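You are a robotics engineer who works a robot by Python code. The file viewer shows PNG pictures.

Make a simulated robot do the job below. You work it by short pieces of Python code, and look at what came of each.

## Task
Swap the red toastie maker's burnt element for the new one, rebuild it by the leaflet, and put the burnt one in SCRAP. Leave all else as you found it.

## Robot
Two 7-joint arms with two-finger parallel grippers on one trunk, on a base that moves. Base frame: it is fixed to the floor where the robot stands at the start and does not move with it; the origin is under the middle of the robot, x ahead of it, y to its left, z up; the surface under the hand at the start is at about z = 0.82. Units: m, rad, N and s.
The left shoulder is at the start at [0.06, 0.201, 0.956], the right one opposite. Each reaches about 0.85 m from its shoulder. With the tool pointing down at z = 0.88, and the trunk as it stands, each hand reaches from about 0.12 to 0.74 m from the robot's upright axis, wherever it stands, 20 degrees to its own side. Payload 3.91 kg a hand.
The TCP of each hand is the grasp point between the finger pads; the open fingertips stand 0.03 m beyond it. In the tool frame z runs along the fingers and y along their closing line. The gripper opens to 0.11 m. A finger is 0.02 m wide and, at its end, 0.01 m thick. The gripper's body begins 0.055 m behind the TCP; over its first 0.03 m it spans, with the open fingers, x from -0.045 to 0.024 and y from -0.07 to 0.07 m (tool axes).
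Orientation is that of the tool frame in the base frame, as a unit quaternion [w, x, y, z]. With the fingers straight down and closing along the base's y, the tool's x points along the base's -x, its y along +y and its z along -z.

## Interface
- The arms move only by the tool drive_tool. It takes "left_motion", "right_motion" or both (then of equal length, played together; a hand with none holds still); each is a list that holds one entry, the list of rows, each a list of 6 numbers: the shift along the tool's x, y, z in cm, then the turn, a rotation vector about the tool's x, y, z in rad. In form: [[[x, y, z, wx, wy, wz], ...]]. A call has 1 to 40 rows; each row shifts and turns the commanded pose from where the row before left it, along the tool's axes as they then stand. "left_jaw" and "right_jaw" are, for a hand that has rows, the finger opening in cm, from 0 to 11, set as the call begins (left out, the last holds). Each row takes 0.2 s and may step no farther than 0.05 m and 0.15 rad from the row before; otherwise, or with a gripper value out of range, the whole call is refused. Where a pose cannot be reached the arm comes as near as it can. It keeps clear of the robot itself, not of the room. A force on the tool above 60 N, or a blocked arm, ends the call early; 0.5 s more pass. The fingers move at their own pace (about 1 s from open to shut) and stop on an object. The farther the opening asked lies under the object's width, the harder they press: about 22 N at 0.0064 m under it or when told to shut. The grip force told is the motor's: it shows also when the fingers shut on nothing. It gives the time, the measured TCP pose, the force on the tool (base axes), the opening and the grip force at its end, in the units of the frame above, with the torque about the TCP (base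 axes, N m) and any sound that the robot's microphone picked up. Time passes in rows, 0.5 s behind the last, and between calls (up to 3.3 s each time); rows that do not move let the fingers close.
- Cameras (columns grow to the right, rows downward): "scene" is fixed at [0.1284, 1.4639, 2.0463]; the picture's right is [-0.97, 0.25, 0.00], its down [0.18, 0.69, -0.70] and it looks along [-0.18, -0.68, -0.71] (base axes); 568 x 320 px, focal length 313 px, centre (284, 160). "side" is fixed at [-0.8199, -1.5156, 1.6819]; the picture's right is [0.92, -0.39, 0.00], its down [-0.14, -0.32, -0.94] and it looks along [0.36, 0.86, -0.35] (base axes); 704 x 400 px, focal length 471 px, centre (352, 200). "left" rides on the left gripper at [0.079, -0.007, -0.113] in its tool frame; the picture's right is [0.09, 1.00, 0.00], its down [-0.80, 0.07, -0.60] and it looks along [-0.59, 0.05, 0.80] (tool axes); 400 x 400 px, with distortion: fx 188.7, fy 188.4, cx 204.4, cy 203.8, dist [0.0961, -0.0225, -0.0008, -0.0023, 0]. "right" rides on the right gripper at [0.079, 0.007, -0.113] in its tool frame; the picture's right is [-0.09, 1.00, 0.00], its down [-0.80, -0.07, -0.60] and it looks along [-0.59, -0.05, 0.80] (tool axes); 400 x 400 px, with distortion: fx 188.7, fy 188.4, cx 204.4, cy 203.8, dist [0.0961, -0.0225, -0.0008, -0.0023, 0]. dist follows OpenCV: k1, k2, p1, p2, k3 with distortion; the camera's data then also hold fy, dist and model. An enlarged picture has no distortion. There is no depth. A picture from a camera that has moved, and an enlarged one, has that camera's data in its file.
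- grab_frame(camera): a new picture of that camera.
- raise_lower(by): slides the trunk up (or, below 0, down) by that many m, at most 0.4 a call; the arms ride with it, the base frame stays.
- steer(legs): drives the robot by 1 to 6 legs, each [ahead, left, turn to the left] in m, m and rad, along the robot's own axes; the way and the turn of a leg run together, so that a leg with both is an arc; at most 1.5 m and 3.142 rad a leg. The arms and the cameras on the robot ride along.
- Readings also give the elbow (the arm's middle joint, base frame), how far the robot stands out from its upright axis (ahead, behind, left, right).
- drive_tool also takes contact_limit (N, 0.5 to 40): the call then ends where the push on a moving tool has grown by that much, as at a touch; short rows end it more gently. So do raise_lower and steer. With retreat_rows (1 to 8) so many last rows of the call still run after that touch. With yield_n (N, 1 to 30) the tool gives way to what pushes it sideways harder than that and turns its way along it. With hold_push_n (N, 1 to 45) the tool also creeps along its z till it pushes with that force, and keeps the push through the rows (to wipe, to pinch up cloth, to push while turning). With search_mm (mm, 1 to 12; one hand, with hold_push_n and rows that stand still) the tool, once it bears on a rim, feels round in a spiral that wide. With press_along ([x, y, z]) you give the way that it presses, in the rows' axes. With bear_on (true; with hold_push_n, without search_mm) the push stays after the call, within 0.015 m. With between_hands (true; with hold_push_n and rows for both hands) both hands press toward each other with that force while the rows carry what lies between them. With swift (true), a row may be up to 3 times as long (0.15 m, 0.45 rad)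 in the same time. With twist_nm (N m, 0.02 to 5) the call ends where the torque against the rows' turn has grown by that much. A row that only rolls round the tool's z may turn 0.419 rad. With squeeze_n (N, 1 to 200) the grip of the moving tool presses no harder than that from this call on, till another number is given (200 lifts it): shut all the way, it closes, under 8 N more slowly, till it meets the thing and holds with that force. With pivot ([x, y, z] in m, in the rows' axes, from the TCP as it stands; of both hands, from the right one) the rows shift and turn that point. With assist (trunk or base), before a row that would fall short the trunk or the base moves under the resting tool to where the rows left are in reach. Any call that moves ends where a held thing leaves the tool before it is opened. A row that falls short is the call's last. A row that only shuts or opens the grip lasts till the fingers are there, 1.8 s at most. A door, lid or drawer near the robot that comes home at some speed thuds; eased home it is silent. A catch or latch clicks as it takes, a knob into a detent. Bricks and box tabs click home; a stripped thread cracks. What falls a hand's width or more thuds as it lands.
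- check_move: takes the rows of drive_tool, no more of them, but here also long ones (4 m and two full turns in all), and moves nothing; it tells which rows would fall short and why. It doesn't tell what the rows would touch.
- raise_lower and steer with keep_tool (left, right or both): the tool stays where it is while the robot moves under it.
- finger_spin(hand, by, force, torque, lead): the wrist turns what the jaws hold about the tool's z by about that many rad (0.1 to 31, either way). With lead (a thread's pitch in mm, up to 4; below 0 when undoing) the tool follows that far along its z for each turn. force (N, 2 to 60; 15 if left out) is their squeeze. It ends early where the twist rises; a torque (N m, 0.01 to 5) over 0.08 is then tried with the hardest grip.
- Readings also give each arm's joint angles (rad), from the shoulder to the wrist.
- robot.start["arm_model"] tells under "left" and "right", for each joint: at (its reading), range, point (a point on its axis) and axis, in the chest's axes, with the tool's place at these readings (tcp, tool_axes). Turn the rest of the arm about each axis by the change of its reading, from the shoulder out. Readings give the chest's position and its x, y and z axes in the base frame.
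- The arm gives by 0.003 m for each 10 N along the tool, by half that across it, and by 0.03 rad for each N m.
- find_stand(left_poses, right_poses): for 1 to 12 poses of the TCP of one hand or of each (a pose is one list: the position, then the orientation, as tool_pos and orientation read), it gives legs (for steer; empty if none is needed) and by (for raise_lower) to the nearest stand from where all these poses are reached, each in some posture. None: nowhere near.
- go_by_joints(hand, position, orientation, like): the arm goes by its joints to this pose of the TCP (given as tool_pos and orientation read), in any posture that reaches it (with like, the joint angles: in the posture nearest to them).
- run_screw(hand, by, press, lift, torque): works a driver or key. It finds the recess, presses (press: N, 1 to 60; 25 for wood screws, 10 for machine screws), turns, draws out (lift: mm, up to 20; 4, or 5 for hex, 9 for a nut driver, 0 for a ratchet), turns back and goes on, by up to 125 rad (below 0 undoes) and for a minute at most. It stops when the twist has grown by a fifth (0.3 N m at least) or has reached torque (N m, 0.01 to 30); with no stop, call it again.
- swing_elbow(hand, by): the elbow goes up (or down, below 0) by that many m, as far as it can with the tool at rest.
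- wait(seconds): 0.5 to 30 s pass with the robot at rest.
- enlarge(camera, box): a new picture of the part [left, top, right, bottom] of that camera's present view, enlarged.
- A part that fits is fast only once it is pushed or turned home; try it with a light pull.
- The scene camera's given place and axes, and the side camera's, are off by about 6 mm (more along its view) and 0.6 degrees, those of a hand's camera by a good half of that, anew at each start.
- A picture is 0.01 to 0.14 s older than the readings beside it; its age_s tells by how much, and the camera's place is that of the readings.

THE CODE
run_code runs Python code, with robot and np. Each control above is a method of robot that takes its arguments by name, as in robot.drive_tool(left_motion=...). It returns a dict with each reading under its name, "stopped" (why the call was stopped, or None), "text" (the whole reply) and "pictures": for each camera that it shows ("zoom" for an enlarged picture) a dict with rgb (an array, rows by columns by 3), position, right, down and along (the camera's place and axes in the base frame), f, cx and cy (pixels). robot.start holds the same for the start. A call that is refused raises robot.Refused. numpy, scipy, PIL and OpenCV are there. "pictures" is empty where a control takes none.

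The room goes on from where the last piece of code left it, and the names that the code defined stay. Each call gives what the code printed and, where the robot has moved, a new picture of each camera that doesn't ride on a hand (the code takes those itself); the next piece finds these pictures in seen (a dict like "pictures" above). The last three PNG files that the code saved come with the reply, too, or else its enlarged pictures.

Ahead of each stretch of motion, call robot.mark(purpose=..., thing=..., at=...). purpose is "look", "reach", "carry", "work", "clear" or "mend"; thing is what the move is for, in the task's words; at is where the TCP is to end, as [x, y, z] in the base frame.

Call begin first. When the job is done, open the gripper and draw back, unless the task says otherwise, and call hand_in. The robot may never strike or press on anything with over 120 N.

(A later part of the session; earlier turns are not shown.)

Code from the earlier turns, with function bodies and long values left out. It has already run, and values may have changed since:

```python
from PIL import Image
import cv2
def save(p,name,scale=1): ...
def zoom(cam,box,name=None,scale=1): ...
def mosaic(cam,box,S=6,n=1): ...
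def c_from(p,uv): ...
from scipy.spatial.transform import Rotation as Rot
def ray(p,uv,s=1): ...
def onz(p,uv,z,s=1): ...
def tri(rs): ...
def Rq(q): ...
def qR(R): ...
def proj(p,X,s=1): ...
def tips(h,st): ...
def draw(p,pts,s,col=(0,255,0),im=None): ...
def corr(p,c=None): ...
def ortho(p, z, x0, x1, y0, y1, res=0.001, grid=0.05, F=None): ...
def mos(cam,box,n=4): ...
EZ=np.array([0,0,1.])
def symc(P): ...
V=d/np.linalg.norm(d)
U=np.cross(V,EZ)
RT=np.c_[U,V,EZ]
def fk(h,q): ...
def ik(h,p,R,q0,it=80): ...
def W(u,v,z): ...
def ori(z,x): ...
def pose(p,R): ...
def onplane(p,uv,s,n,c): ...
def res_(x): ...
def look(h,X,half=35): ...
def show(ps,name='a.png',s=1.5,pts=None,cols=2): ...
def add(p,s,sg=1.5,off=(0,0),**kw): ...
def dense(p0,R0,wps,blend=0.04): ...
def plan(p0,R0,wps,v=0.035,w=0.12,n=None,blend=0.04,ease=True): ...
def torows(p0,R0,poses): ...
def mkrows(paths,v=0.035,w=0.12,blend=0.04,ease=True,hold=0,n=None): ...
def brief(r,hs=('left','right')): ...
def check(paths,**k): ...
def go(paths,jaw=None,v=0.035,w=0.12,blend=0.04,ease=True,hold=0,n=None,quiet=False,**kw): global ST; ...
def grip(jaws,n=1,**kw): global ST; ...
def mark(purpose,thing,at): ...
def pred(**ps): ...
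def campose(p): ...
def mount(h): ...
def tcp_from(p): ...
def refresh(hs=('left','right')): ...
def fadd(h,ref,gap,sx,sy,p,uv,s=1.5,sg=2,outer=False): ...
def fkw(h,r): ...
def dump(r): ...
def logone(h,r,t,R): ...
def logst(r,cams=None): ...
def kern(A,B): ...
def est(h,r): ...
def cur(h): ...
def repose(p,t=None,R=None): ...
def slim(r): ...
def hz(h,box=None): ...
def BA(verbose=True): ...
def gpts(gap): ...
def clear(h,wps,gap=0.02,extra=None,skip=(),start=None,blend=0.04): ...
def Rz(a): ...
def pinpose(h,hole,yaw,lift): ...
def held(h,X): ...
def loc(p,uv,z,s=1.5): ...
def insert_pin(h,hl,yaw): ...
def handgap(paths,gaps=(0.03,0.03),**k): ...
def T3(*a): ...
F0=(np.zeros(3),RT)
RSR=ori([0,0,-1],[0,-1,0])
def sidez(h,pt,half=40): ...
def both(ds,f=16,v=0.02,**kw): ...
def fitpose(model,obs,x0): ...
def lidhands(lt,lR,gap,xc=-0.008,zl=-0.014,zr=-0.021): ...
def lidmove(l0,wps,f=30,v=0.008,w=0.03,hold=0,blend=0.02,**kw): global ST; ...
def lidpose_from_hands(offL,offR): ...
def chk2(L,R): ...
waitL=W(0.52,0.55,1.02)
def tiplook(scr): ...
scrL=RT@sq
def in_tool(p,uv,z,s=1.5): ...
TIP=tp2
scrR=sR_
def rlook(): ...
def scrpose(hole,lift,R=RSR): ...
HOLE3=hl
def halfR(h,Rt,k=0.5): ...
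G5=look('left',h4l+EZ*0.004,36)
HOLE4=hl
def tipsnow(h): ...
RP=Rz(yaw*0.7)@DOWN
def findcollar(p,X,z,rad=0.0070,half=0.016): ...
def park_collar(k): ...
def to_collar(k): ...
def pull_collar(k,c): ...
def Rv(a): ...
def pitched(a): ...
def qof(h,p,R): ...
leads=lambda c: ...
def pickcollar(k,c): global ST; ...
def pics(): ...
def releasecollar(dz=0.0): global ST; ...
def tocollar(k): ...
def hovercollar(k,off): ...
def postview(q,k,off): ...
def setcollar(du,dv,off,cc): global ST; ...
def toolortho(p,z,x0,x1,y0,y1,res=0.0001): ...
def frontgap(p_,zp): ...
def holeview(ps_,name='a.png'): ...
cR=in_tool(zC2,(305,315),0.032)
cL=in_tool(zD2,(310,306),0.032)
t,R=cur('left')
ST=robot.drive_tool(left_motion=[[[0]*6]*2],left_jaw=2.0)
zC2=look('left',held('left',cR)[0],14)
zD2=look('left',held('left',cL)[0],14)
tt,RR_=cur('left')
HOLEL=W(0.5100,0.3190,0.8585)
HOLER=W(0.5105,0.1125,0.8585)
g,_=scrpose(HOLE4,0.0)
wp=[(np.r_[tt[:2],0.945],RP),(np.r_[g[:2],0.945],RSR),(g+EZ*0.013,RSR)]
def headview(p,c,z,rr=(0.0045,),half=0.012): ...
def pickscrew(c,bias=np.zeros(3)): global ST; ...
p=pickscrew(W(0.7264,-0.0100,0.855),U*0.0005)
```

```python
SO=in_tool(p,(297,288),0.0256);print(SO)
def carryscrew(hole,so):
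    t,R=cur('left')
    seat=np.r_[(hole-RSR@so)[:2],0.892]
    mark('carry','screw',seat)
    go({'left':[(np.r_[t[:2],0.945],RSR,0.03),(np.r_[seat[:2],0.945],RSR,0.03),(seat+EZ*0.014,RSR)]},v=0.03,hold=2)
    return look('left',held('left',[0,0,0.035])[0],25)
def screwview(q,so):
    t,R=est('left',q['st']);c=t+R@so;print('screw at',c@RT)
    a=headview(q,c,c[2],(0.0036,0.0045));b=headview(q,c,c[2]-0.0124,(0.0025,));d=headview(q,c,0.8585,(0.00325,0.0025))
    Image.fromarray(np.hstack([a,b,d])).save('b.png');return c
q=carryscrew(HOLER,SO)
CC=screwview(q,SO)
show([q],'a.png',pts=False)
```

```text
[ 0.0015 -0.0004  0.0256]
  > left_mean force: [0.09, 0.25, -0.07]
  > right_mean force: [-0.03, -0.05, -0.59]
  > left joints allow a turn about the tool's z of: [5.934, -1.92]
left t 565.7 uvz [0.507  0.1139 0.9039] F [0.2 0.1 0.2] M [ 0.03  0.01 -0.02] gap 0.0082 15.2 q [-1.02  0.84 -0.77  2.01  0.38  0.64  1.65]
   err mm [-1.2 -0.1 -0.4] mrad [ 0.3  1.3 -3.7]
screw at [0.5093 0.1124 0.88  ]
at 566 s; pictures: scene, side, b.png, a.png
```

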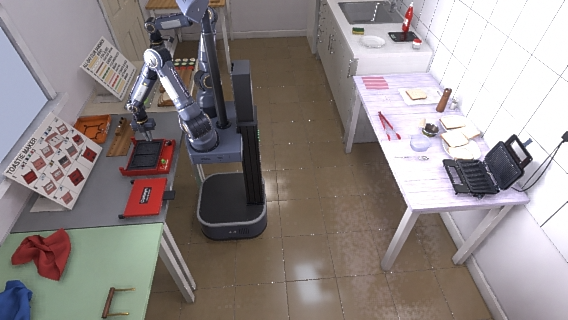

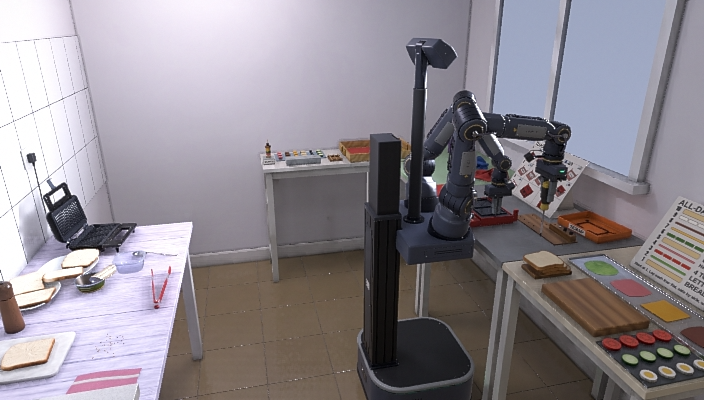

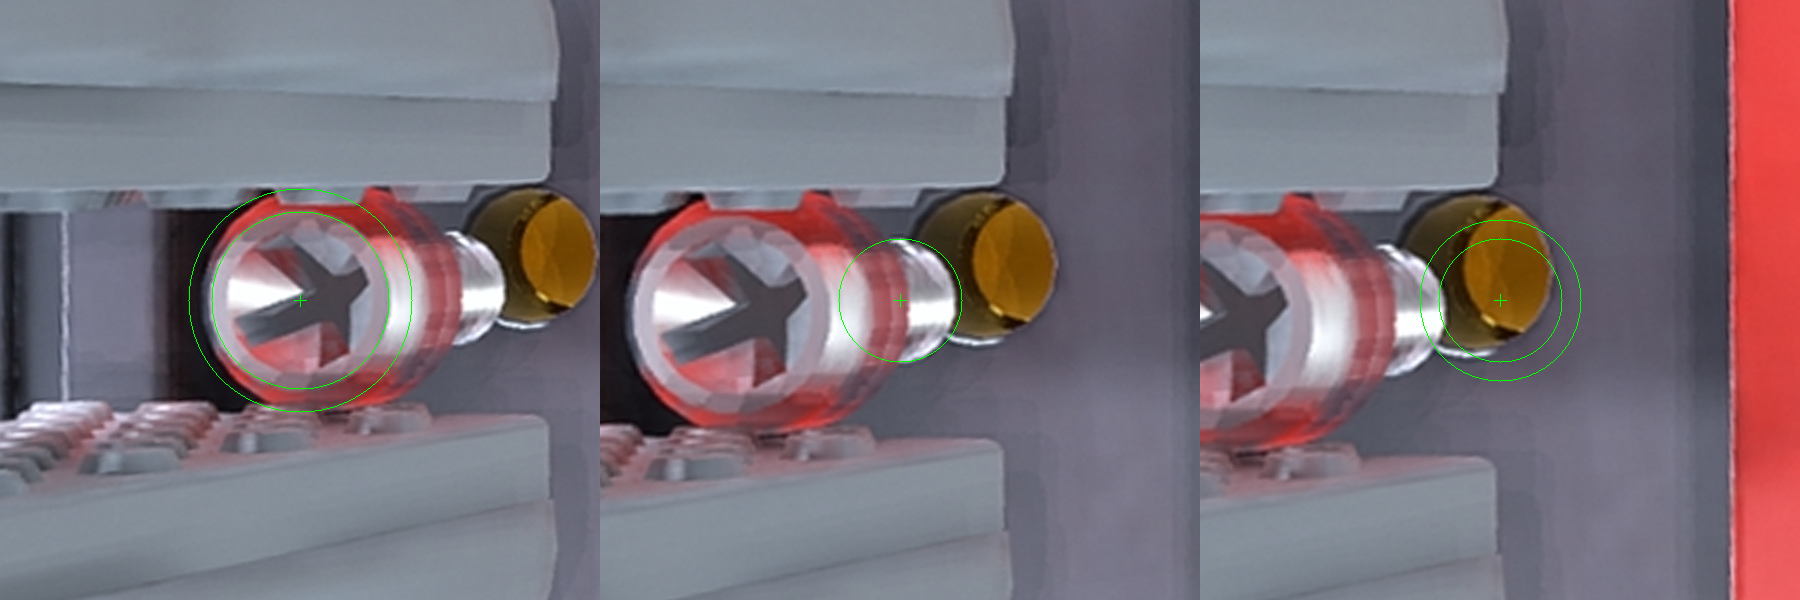

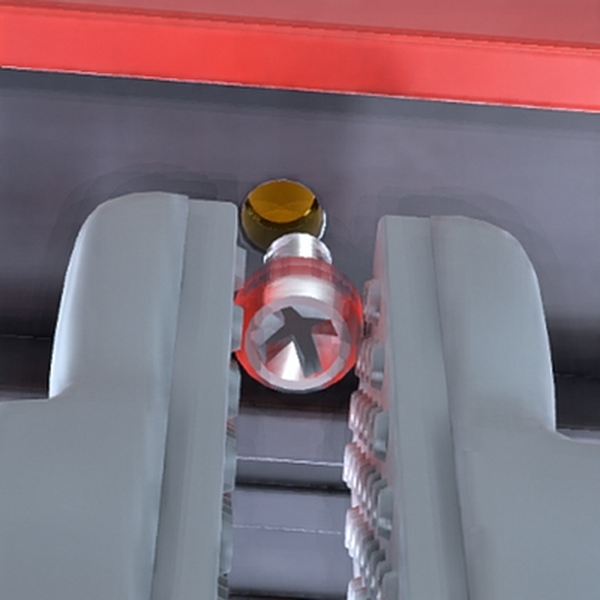

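```python
def channel(q):
    t,R=est('left',q['st']);c=t@RT;print('tcp',c)
    ims=[]
    for z in (c[2]-0.030,0.8685,0.865,0.8585):
        im=ortho(q,z,c[0]-0.006,c[0]+0.009,c[1]-0.018,c[1]+0.018,res=0.00004,grid=0,F=F0)[:375,:900].copy()
        for k in range(-18,19):
            x=450-k*25;cv2.line(im,(x,0),(x,20 if k%5==0 else 8),(0,255,0),1)
        for k in(-10,10): cv2.line(im,(450-k*25,0),(450-k*25,375),(0,255,0),1)
        ims.append(im)
    Image.fromarray(np.vstack([np.hstack(ims[:2]),np.hstack(ims[2:])])).save('c.png')
q2=look('left',held('left',[0,0,0.035])[0],35)
channel(q2)
```

```text
tcp [0.509  0.1139 0.9056]
at 566 s; pictures: c.png
```

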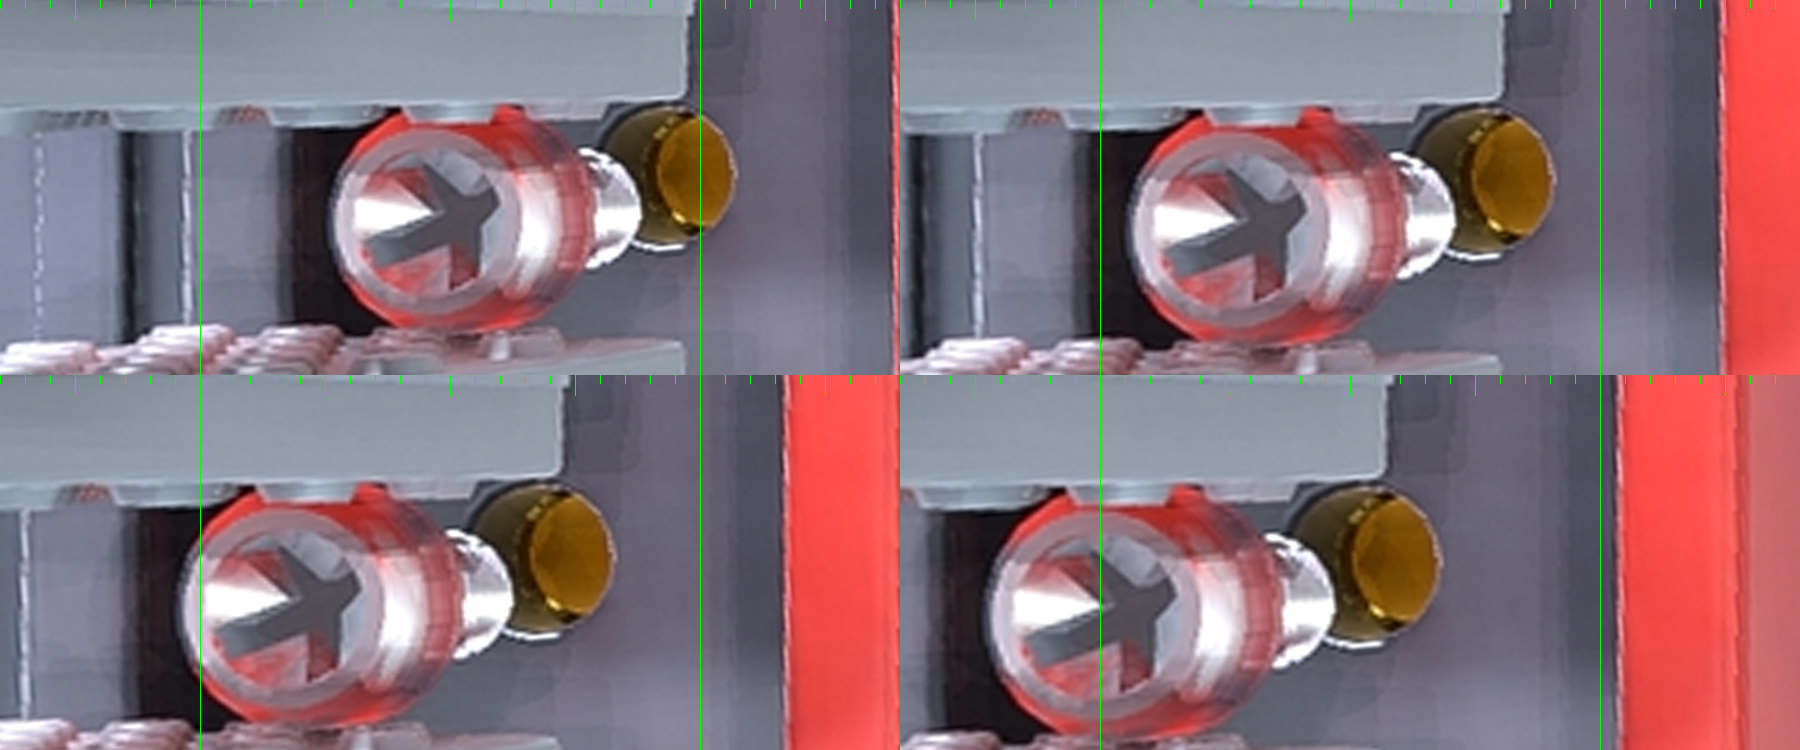

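```python
t,R=cur('left');hd=t+R@np.array([SO[0],SO[1],0.028])
RS4=Rot.from_rotvec(U*np.radians(4.0)).as_matrix()@RSR
print((RS4[:,2]@RT).round(3))
tg=hd+U*0.0007-EZ*0.002-RS4@np.array([SO[0],SO[1],0.028])
go({'left':[(tg,RS4)]},n=3,ease=False,hold=1)
q2=look('left',held('left',[0,0,0.035])[0],35)
channel(q2)
print('tip',held('left',[SO[0],SO[1],0.038])[0]@RT)
```

```text
[ 0.     0.07  -0.998]
  > left joints allow a turn about the tool's z of: [5.934, -1.92]
left t 566.8 uvz [0.5098 0.1112 0.903 ] F [ 0.6  0.  -0.1] M [ 0.01 -0.01 -0.02] gap 0.0082 15.7 q [-1.07  0.9  -0.8   1.99  0.35  0.67  1.71]
   err mm [ 0.5  0.4 -0.4] mrad [-1.3 -0.5 -2.3]
tcp [0.5101 0.1124 0.9033]
tip [0.5105 0.1135 0.8653]
at 567 s; pictures: scene, side, c.png
```

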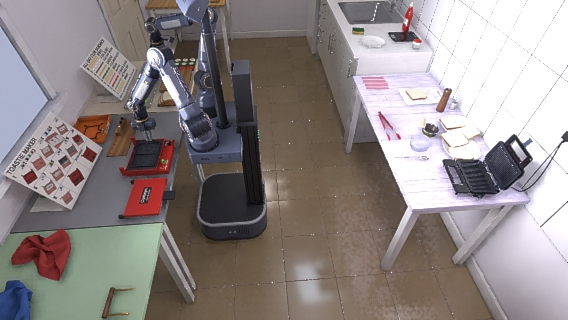

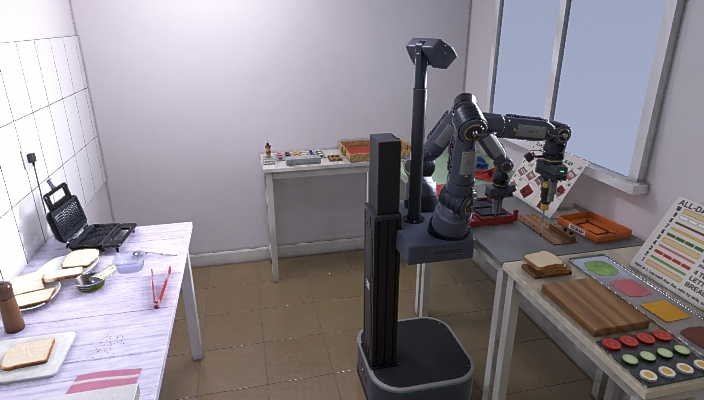

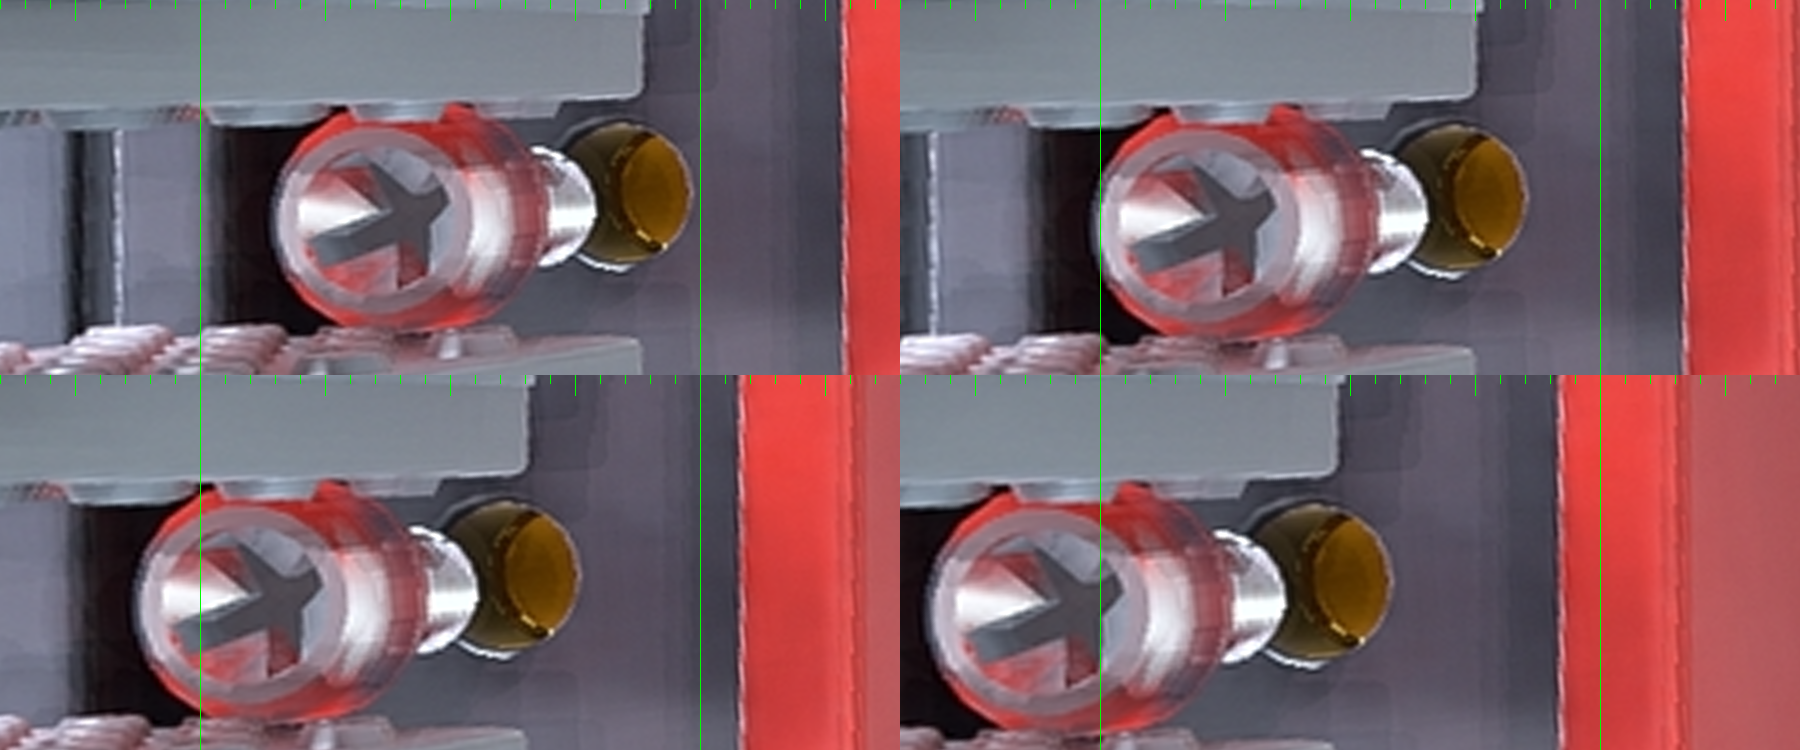

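```python
t,R=cur('left');tg=t-V*0.0003+U*0.0002
go({'left':[(tg-EZ*0.002,None,0.001),(tg-EZ*0.0145,None)]},v=0.002,ease=False,contact_limit=2.5)
q3=look('left',held('left',[0,0,0.03])[0],30);show([q3],'a.png',pts=False)
print('head top',held('left',SO)[0]@RT)
```

```text
STOPPED: stopped in row 7 (left hand): the force on the tool changed by as much as was asked; the commanded pose now lies on the row's line, as far along as the tool got
  > left joints allow a turn about the tool's z of: [5.934, -1.92]
  > stopped in row 7 (left hand): the force on the tool changed by as much as was asked; the commanded pose now lies on the row's line, as far along as the tool got
left t 568.8 uvz [0.511  0.1112 0.8938] F [-0.1 -0.6 -0.9] M [0.02 0.02 0.03] gap 0.0082 15.3 q [-1.05  0.92 -0.78  1.99  0.37  0.65  1.7 ]
   err mm [ 0.1 -0.5  5. ] mrad 
head top [0.5107 0.1118 0.8681]
at 569 s; pictures: scene, side, a.png
```

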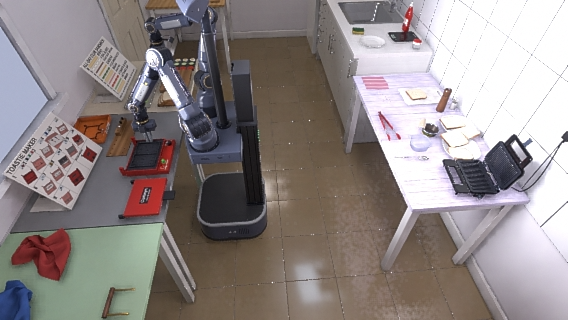

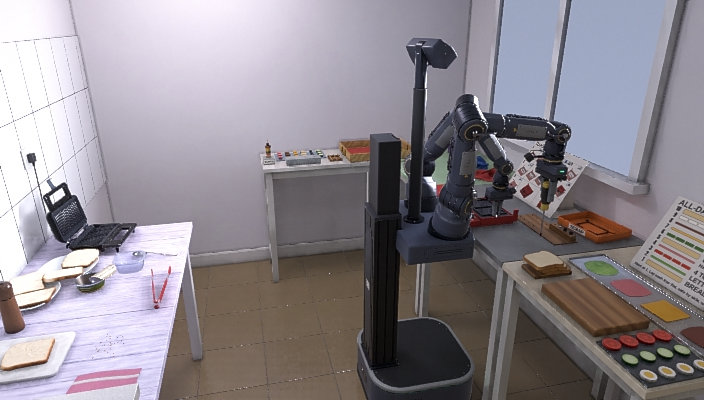

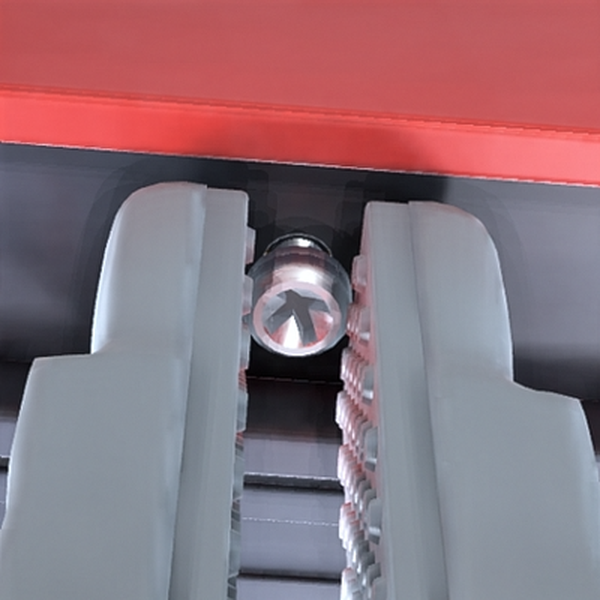

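```python
print(in_tool(q3,(295,320),0.0256),SO)
t,R=cur('left');mark('clear','screw',t+EZ*0.04)
ST=robot.drive_tool(left_motion=[[[0,0,0.05,0,0,0],[0]*6]],left_jaw=1.8);brief(ST,['left'])
q4=look('left',held('left',[0,0,0.03])[0],30);show([q3,q4],'a.png',pts=False)
s1=look('scene',HOLER+EZ*0.006,8);s2=look('side',HOLER+EZ*0.006,8);show([s1,s2],'c.png',s=6,pts=False)
```

```text
[ 0.0003 -0.0005  0.0256] [ 0.0015 -0.0004  0.0256]
  > left joints allow a turn about the tool's z of: [5.934, -1.92]
left t 569.7 uvz [0.5101 0.1115 0.8919] F [0.2 0.5 0.5] M [ 0.01  0.03 -0.02] gap 0.0181 0.1 q [-1.05  0.92 -0.78  1.98  0.37  0.65  1.7 ]
at 570 s; pictures: scene, side, a.png, c.png
```

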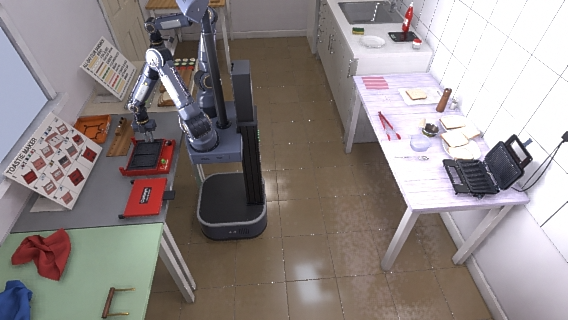

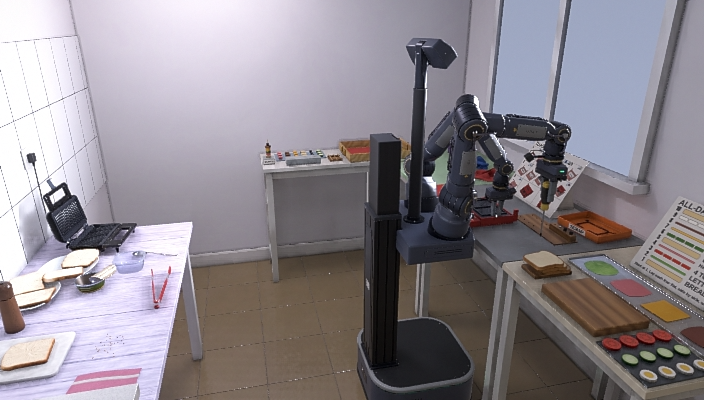

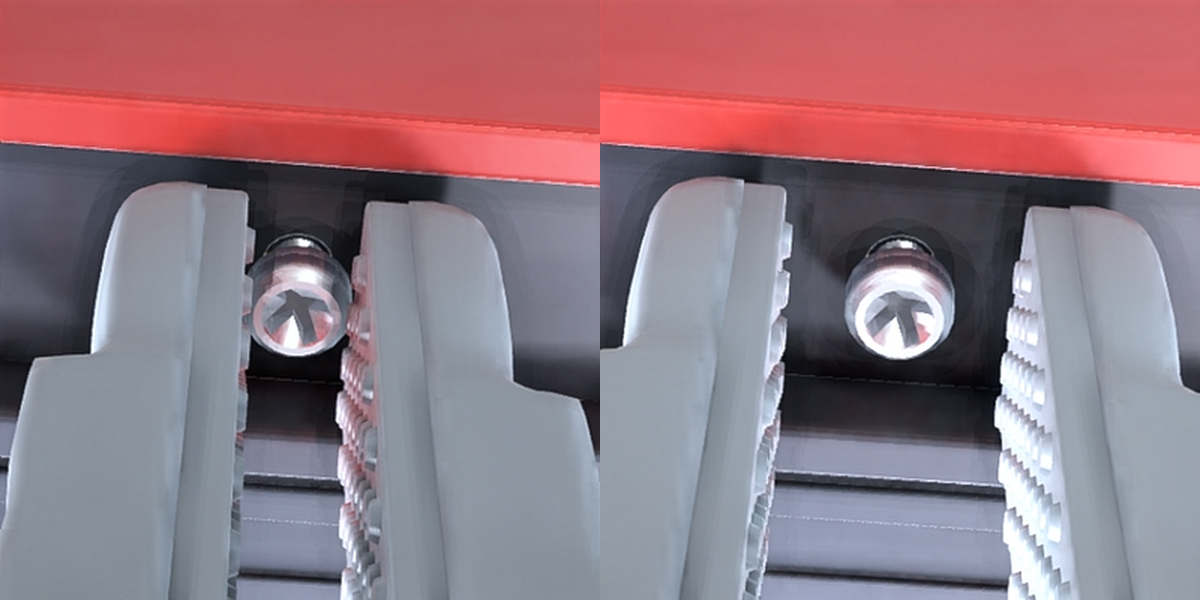

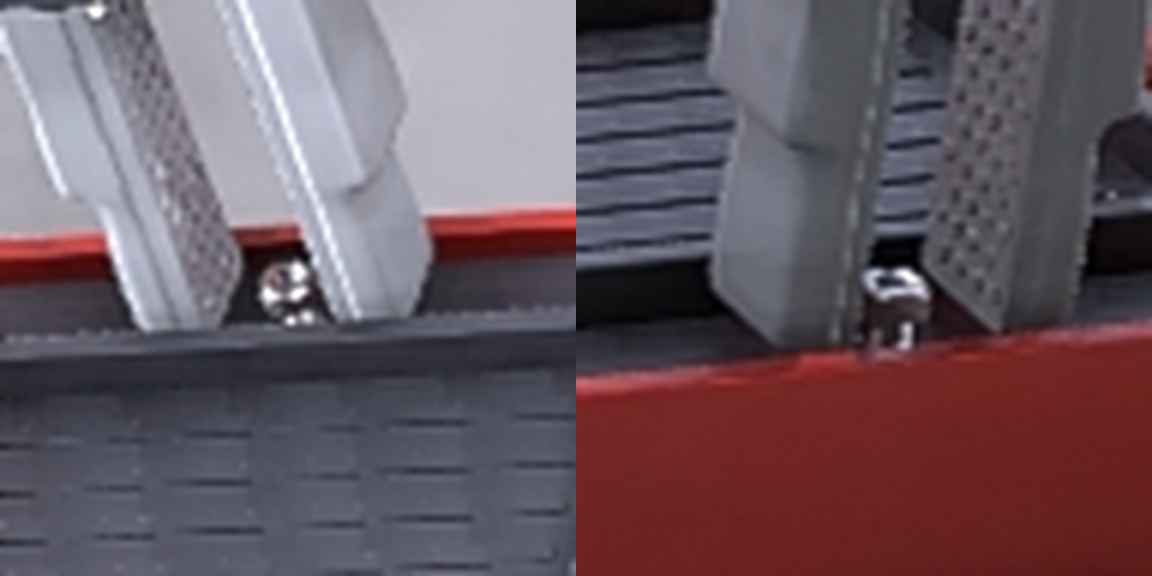

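```python
print(T3((s1,(284,277),6),(s2,(318,283),6)),T3((q4,(300,321),1.5),(s1,(284,277),6)))
print('hole near edge',loc(q4,(298,236),0.8585)@RT,'head',[ (loc(q4,(300,321),z)@RT) for z in (0.8665,0.868)])
print(cur('left')[0]@RT)
print(scrR@RT, scrL@RT if 'scrL' in globals() else None)
```

```text
(array([0.5105, 0.1126, 0.8673]), [np.float64(0.4), np.float64(0.4)]) (array([0.5107, 0.1127, 0.8677]), [np.float64(0.0), np.float64(0.0)])
hole near edge [0.5112 0.1102 0.8585] head [array([0.5107, 0.1135, 0.8665]), array([0.5108, 0.1125, 0.868 ])]
[0.5108 0.1113 0.8931]
[0.5101 0.1129 0.8623] [0.509  0.3186 0.8623]
at 570 s; pictures: none, as the robot has not moved
```

```python
tt,_=cur('left')
g,_=scrpose(HOLE3,0.0);g=g+V*0.001
mark('reach','screw',g)
wp=[(tt+EZ*0.015,None,0.005),(np.r_[tt[:2],0.945],RSR),(np.r_[g[:2],0.945],RSR),(g+EZ*0.013,RSR)]
go({'left':wp},v=0.03,w=0.14,hold=1)
p=look('left',HOLE3+EZ*0.004,25)
Image.fromarray(headview(p,HOLE3,0.855)).save('b.png')
s1=look('scene',HOLER+EZ*0.006,8);s2=look('side',HOLER+EZ*0.006,8);show([s1,s2],'c.png',s=6,pts=False)
```

```text
> left joints allow a turn about the tool's z of: [5.236, -1.222]
left t 573.0 uvz [ 0.7253 -0.0403  0.8927] F [0.4 0.6 1.1] M [ 0.    0.   -0.04] gap 0.0181 0.1 q [-0.7   1.44 -0.69  0.7   0.4   1.27  1.94]
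   err mm [ 1.3  0.8 -1.3] mrad [ 3.2 -1.7 -2.2]
at 573 s; pictures: scene, side, b.png, c.png
```

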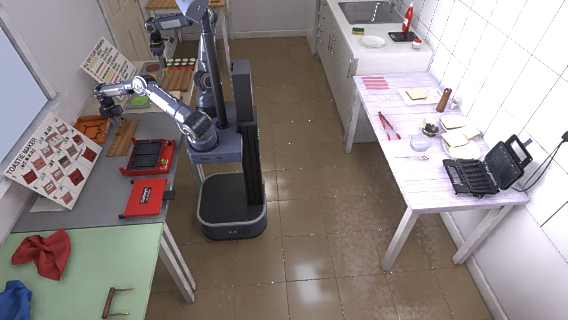

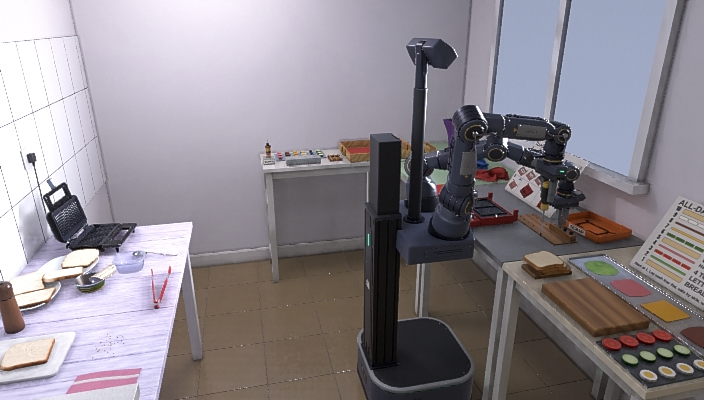

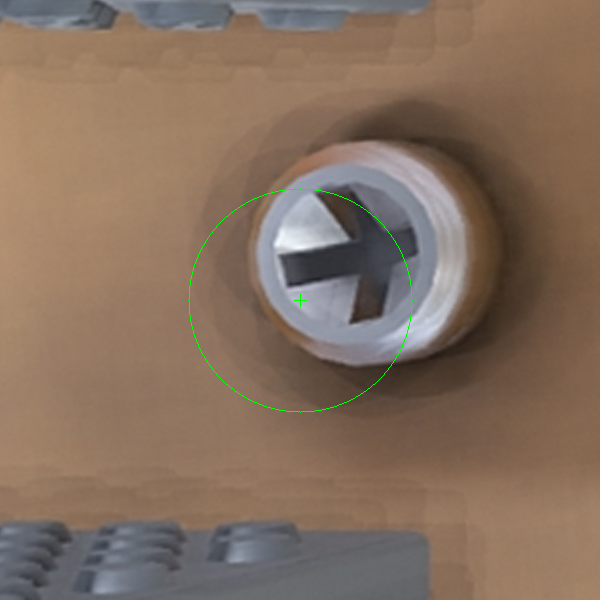

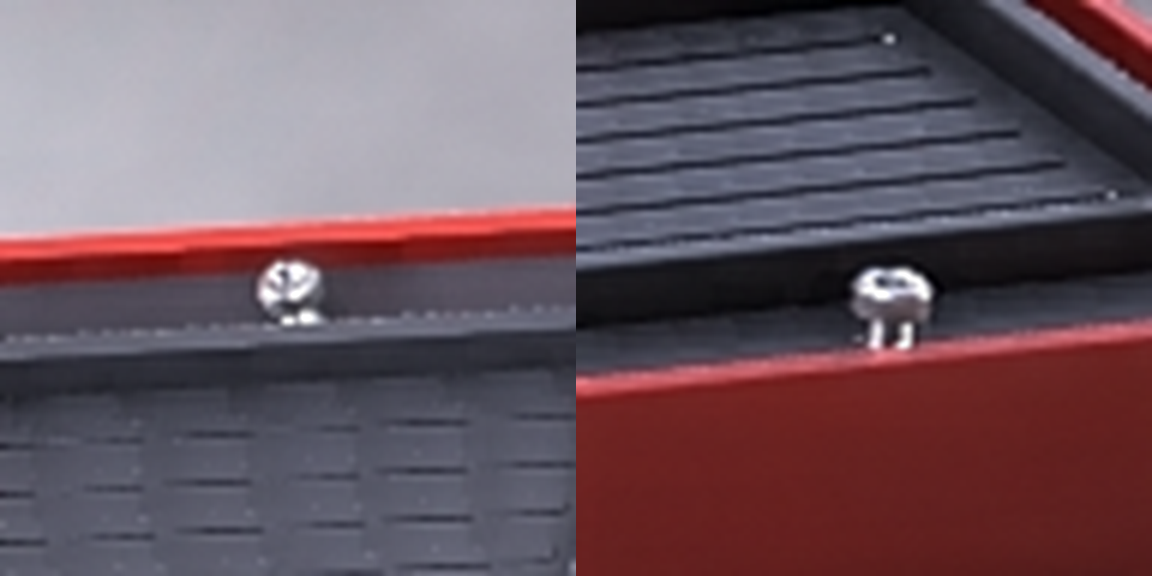

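```python
p=pickscrew(W(0.7281,-0.0439,0.855),U*0.0005+V*-0.0002)
show([p],'a.png',pts=False)
```

```text
> left joints allow a turn about the tool's z of: [5.236, -1.047]
left t 574.5 uvz [ 0.7274 -0.0448  0.8831] F [ 0.2 -0.3  0.6] M [-0.04  0.   -0.03] gap 0.0181 0.1 q [-0.69  1.46 -0.68  0.69  0.4   1.26  1.95]
   err mm [-0.1  0.2  1.6] mrad [-3.7 -0.9  5.6]
  > left_mean force: [0.13, -0.05, -0.31]
  > right_mean force: [-0.03, -0.2, -1.14]
  > left joints allow a turn about the tool's z of: [5.236, -1.047]
left t 575.6 uvz [ 0.7273 -0.0447  0.8835] F [-0.4  0.  -0.1] M [-0.01  0.02 -0.01] gap 0.0076 16.6 q [-0.7   1.46 -0.69  0.7   0.4   1.25  1.95]
at 576 s; pictures: scene, side, a.png
```

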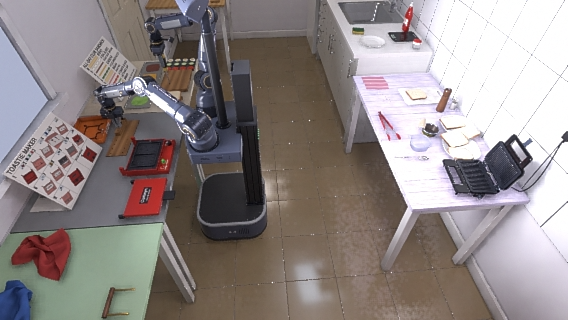

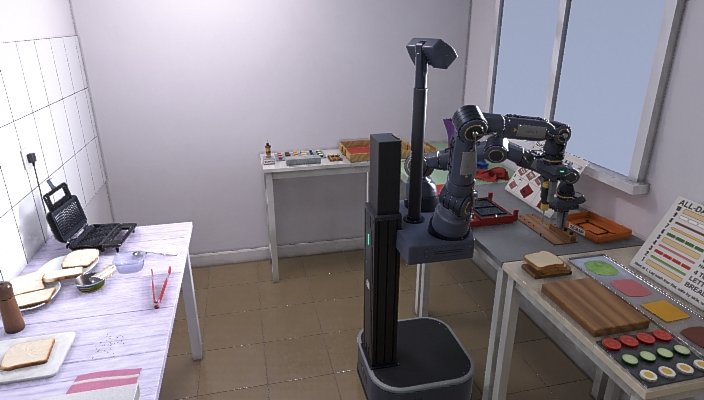

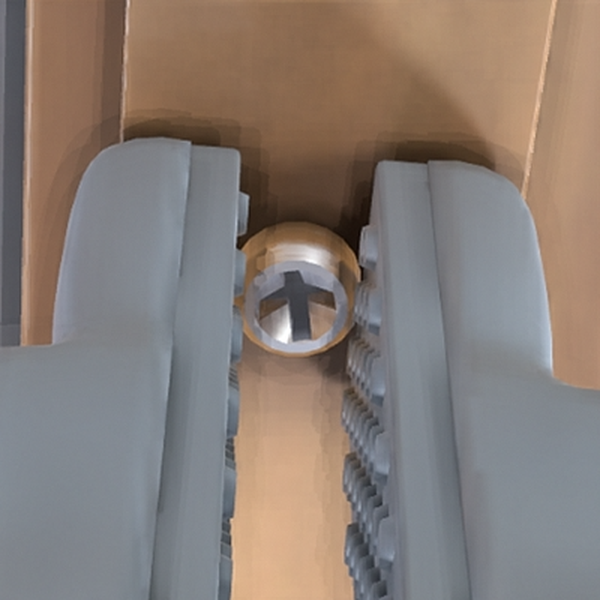

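```python
t,R=cur('left');mark('mend','screw',t-EZ*0.002)
ST=robot.drive_tool(left_motion=[[[0]*6,[0]*6,[0,0,0.1,0,0,0],[0,0,0.1,0,0,0],[0,0,0.1,0,0,0]]],left_jaw=1.3,contact_limit=2);brief(ST,['left'])
grip({'left':0.0},squeeze_n=15,n=2)
p=look('left',held('left',[0,0,0.027])[0],25);show([p],'a.png',pts=False)
```

```text
STOPPED: stopped in row 5 (left hand): the force on the tool changed by as much as was asked; the commanded pose now lies on the row's line, as far along as the tool got
  > left joints allow a turn about the tool's z of: [5.236, -1.047]
  > stopped in row 5 (left hand): the force on the tool changed by as much as was asked; the commanded pose now lies on the row's line, as far along as the tool got
left t 577.6 uvz [ 0.727  -0.0451  0.8808] F [-0.9  0.3 -0.8] M [-0.02  0.01 -0.03] gap 0.0128 0.3 q [-0.7   1.46 -0.69  0.69  0.4   1.25  1.95]
  > left_mean force: [-0.17, 0.08, 0.32]
  > right_mean force: [0.15, 0.05, -0.74]
  > left joints allow a turn about the tool's z of: [5.236, -1.047]
left t 578.6 uvz [ 0.727  -0.0441  0.8815] F [0.7 0.5 0. ] M [ 0.02  0.01 -0.01] gap 0.0083 16.0 q [-0.7   1.47 -0.69  0.68  0.4   1.26  1.95]
at 579 s; pictures: scene, side, a.png
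```

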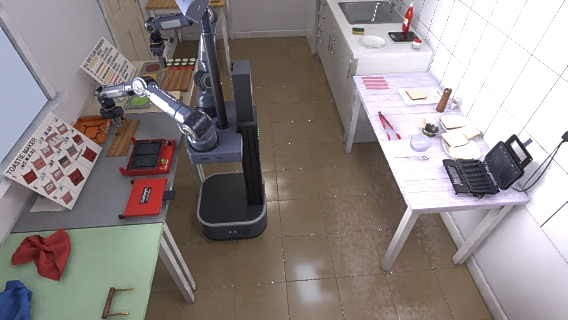

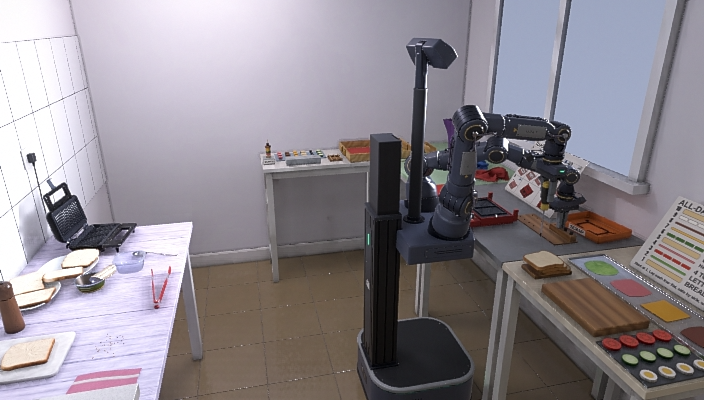

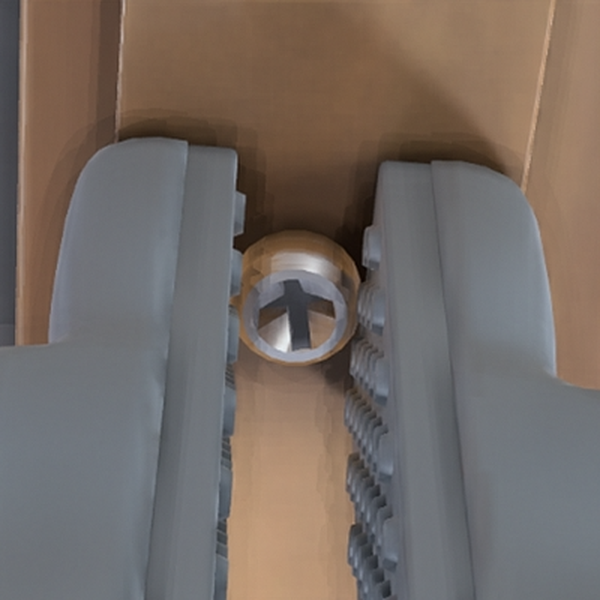

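```python
SO=in_tool(p,(295,316),0.0258);print(SO)
q=carryscrew(HOLEL,SO)
CC=screwview(q,SO)
q2=look('left',held('left',[0,0,0.035])[0],35)
channel(q2)
```

```text
[-0.0008 -0.0003  0.0258]
  > left_mean force: [0.11, -0.06, -0.08]
  > right_mean force: [0.08, -0.14, -0.48]
  > left joints allow a turn about the tool's z of: [5.061, -2.618]
left t 583.4 uvz [0.5095 0.3177 0.9041] F [ 0.2 -0.7 -0.9] M [ 0.   -0.02 -0.02] gap 0.0082 15.7 q [-0.55  0.59 -0.87  2.09  0.2   0.57  1.19]
   err mm [ 0.5 -0.8 -1. ] mrad [-8.4 -0.5 -0.9]
screw at [0.5105 0.318  0.8792]
tcp [0.5102 0.3174 0.905 ]
at 583 s; pictures: scene, side, b.png, c.png
```

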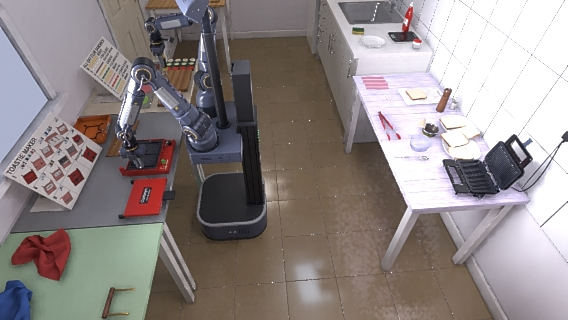

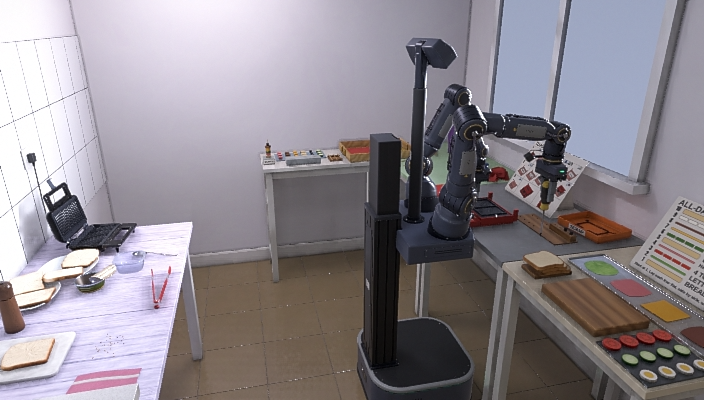

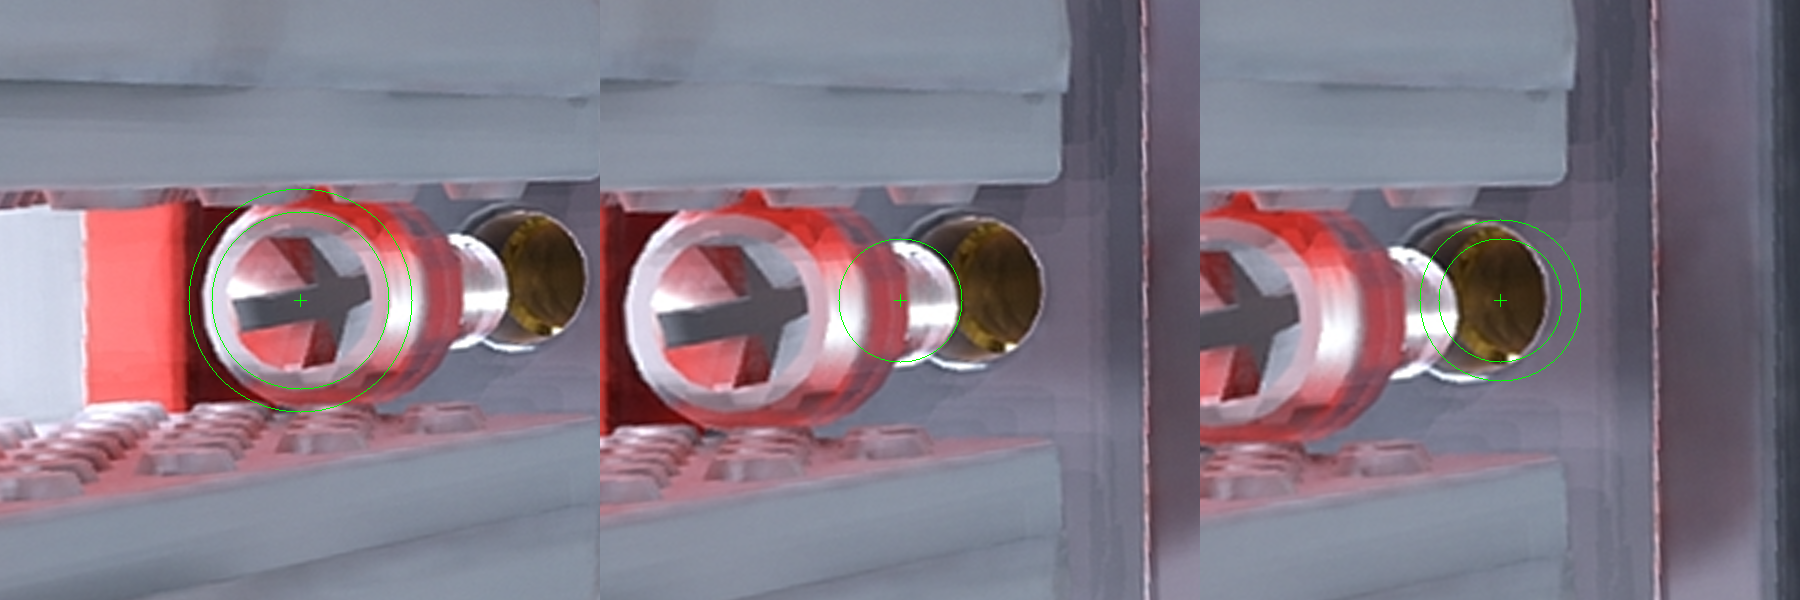

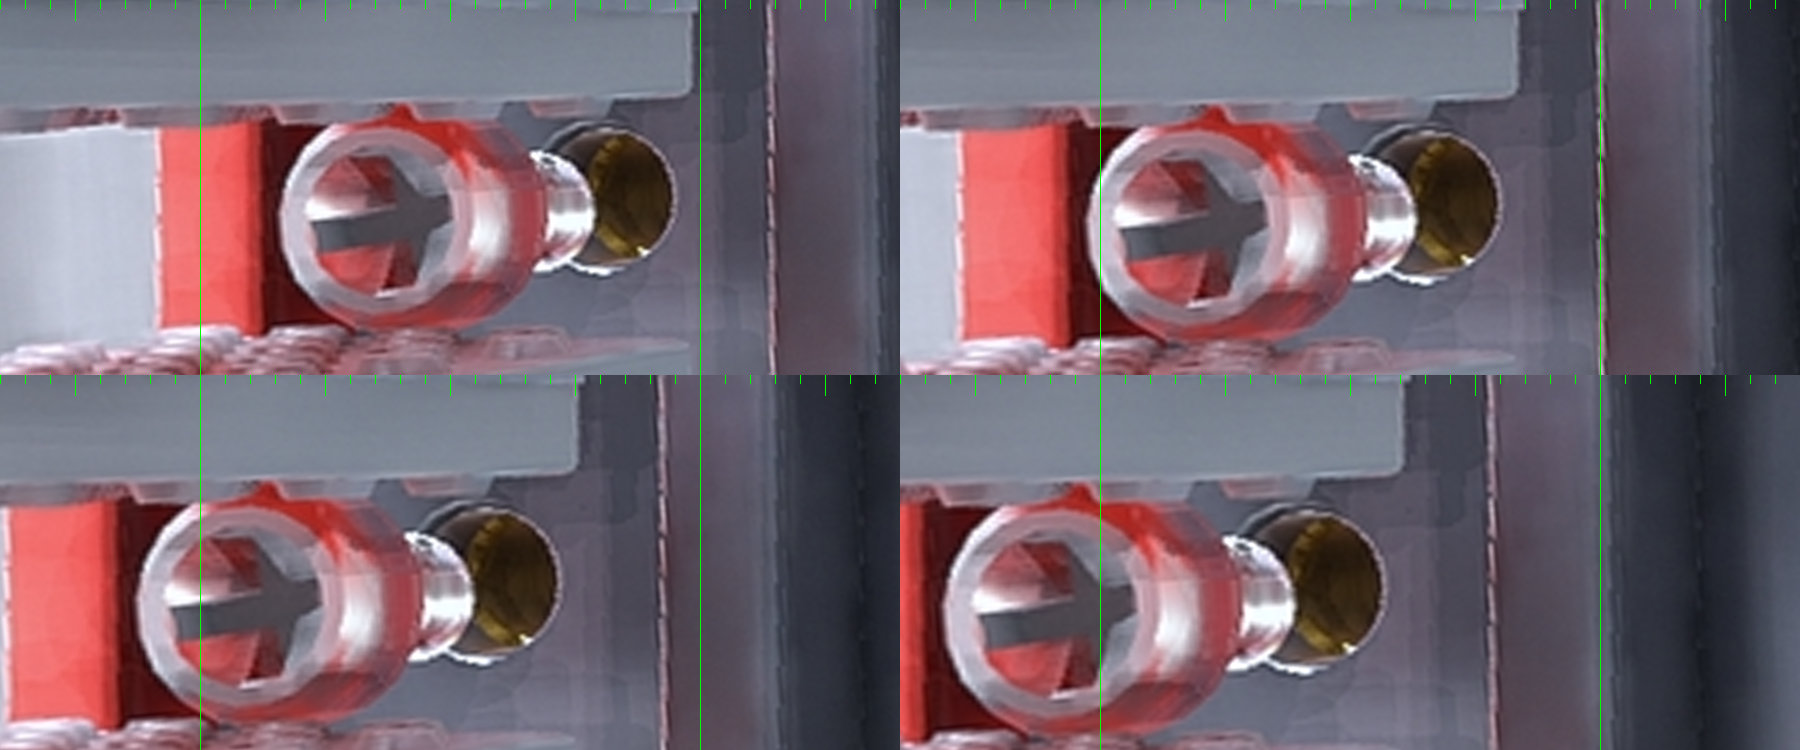

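```python
t,R=cur('left');tg=t+V*0.0010
go({'left':[(tg-EZ*0.003,None,0.001),(tg-EZ*0.016,None)]},v=0.002,ease=False,contact_limit=2.5)
q3=look('left',held('left',[0,0,0.03])[0],30);show([q3],'a.png',pts=False)
print('head top',held('left',SO)[0]@RT)
```

```text
STOPPED: stopped in row 8 (left hand): the force on the tool changed by as much as was asked; the commanded pose now lies on the row's line, as far along as the tool got
  > left joints allow a turn about the tool's z of: [5.236, -2.618]
  > stopped in row 8 (left hand): the force on the tool changed by as much as was asked; the commanded pose now lies on the row's line, as far along as the tool got
left t 585.5 uvz [0.5099 0.3183 0.8942] F [ 0.3  0.2 -1.5] M [-0.02 -0.03  0.  ] gap 0.0082 16.4 q [-0.51  0.61 -0.84  2.1   0.22  0.54  1.17]
   err mm [0.5 0.4 5. ] mrad 
head top [0.5111 0.3194 0.8681]
at 586 s; pictures: scene, side, a.png
```

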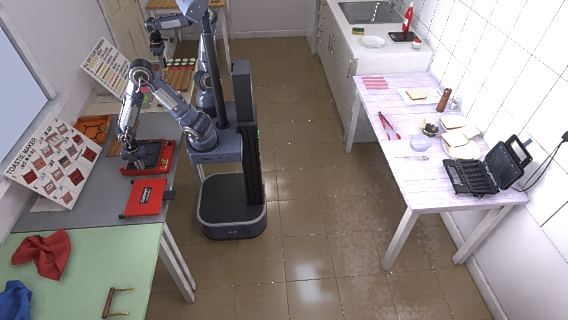

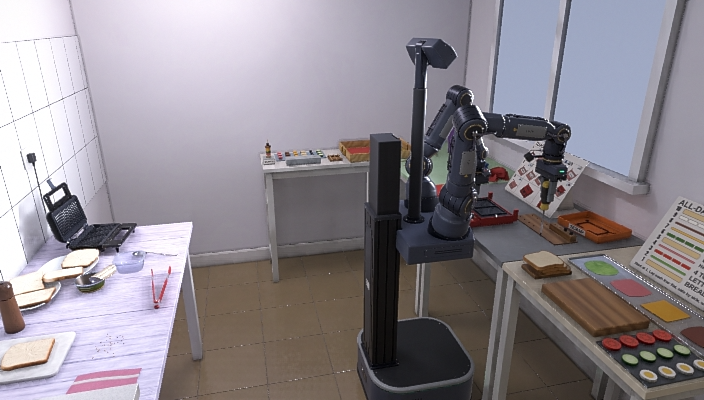

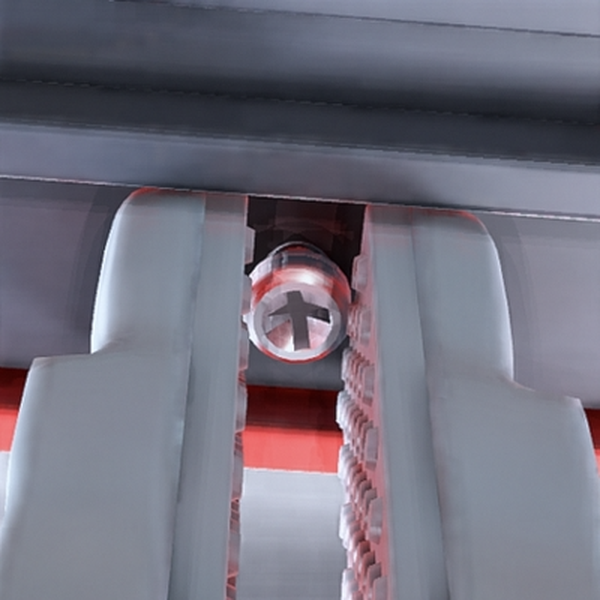

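```python
t,R=cur('left');mark('clear','screw',t+EZ*0.04)
ST=robot.drive_tool(left_motion=[[[0,0,0.05,0,0,0],[0]*6]],left_jaw=1.8);brief(ST,['left'])
q4=look('left',held('left',[0,0,0.03])[0],30)
s1=look('scene',HOLEL+EZ*0.006,8)
X=held('right',TIP)[0];print(X@RT)
d1=look('right',X,20);d2=look('side',X,8);d3=look('scene',X,8)
show([q4,d1],'a.png',pts=X[None]);show([s1,d2,d3],'c.png',s=6,pts=X[None])
for p_,s_ in((d1,1.5),(d2,6),(d3,6)): print(proj(corr(p_),X[None],s_).round())
```

```text
> left joints allow a turn about the tool's z of: [5.236, -2.618]
left t 586.3 uvz [0.5095 0.3197 0.8934] F [-0.9 -0.1 -0.4] M [ 0.02  0.01 -0.01] gap 0.0182 0.1 q [-0.5   0.62 -0.84  2.09  0.22  0.54  1.17]
[ 0.4469 -0.2995  0.959 ]
[[300. 297.]]
[[307. 294.]]
[[325. 306.]]
at 586 s; pictures: scene, side, a.png, c.png
```

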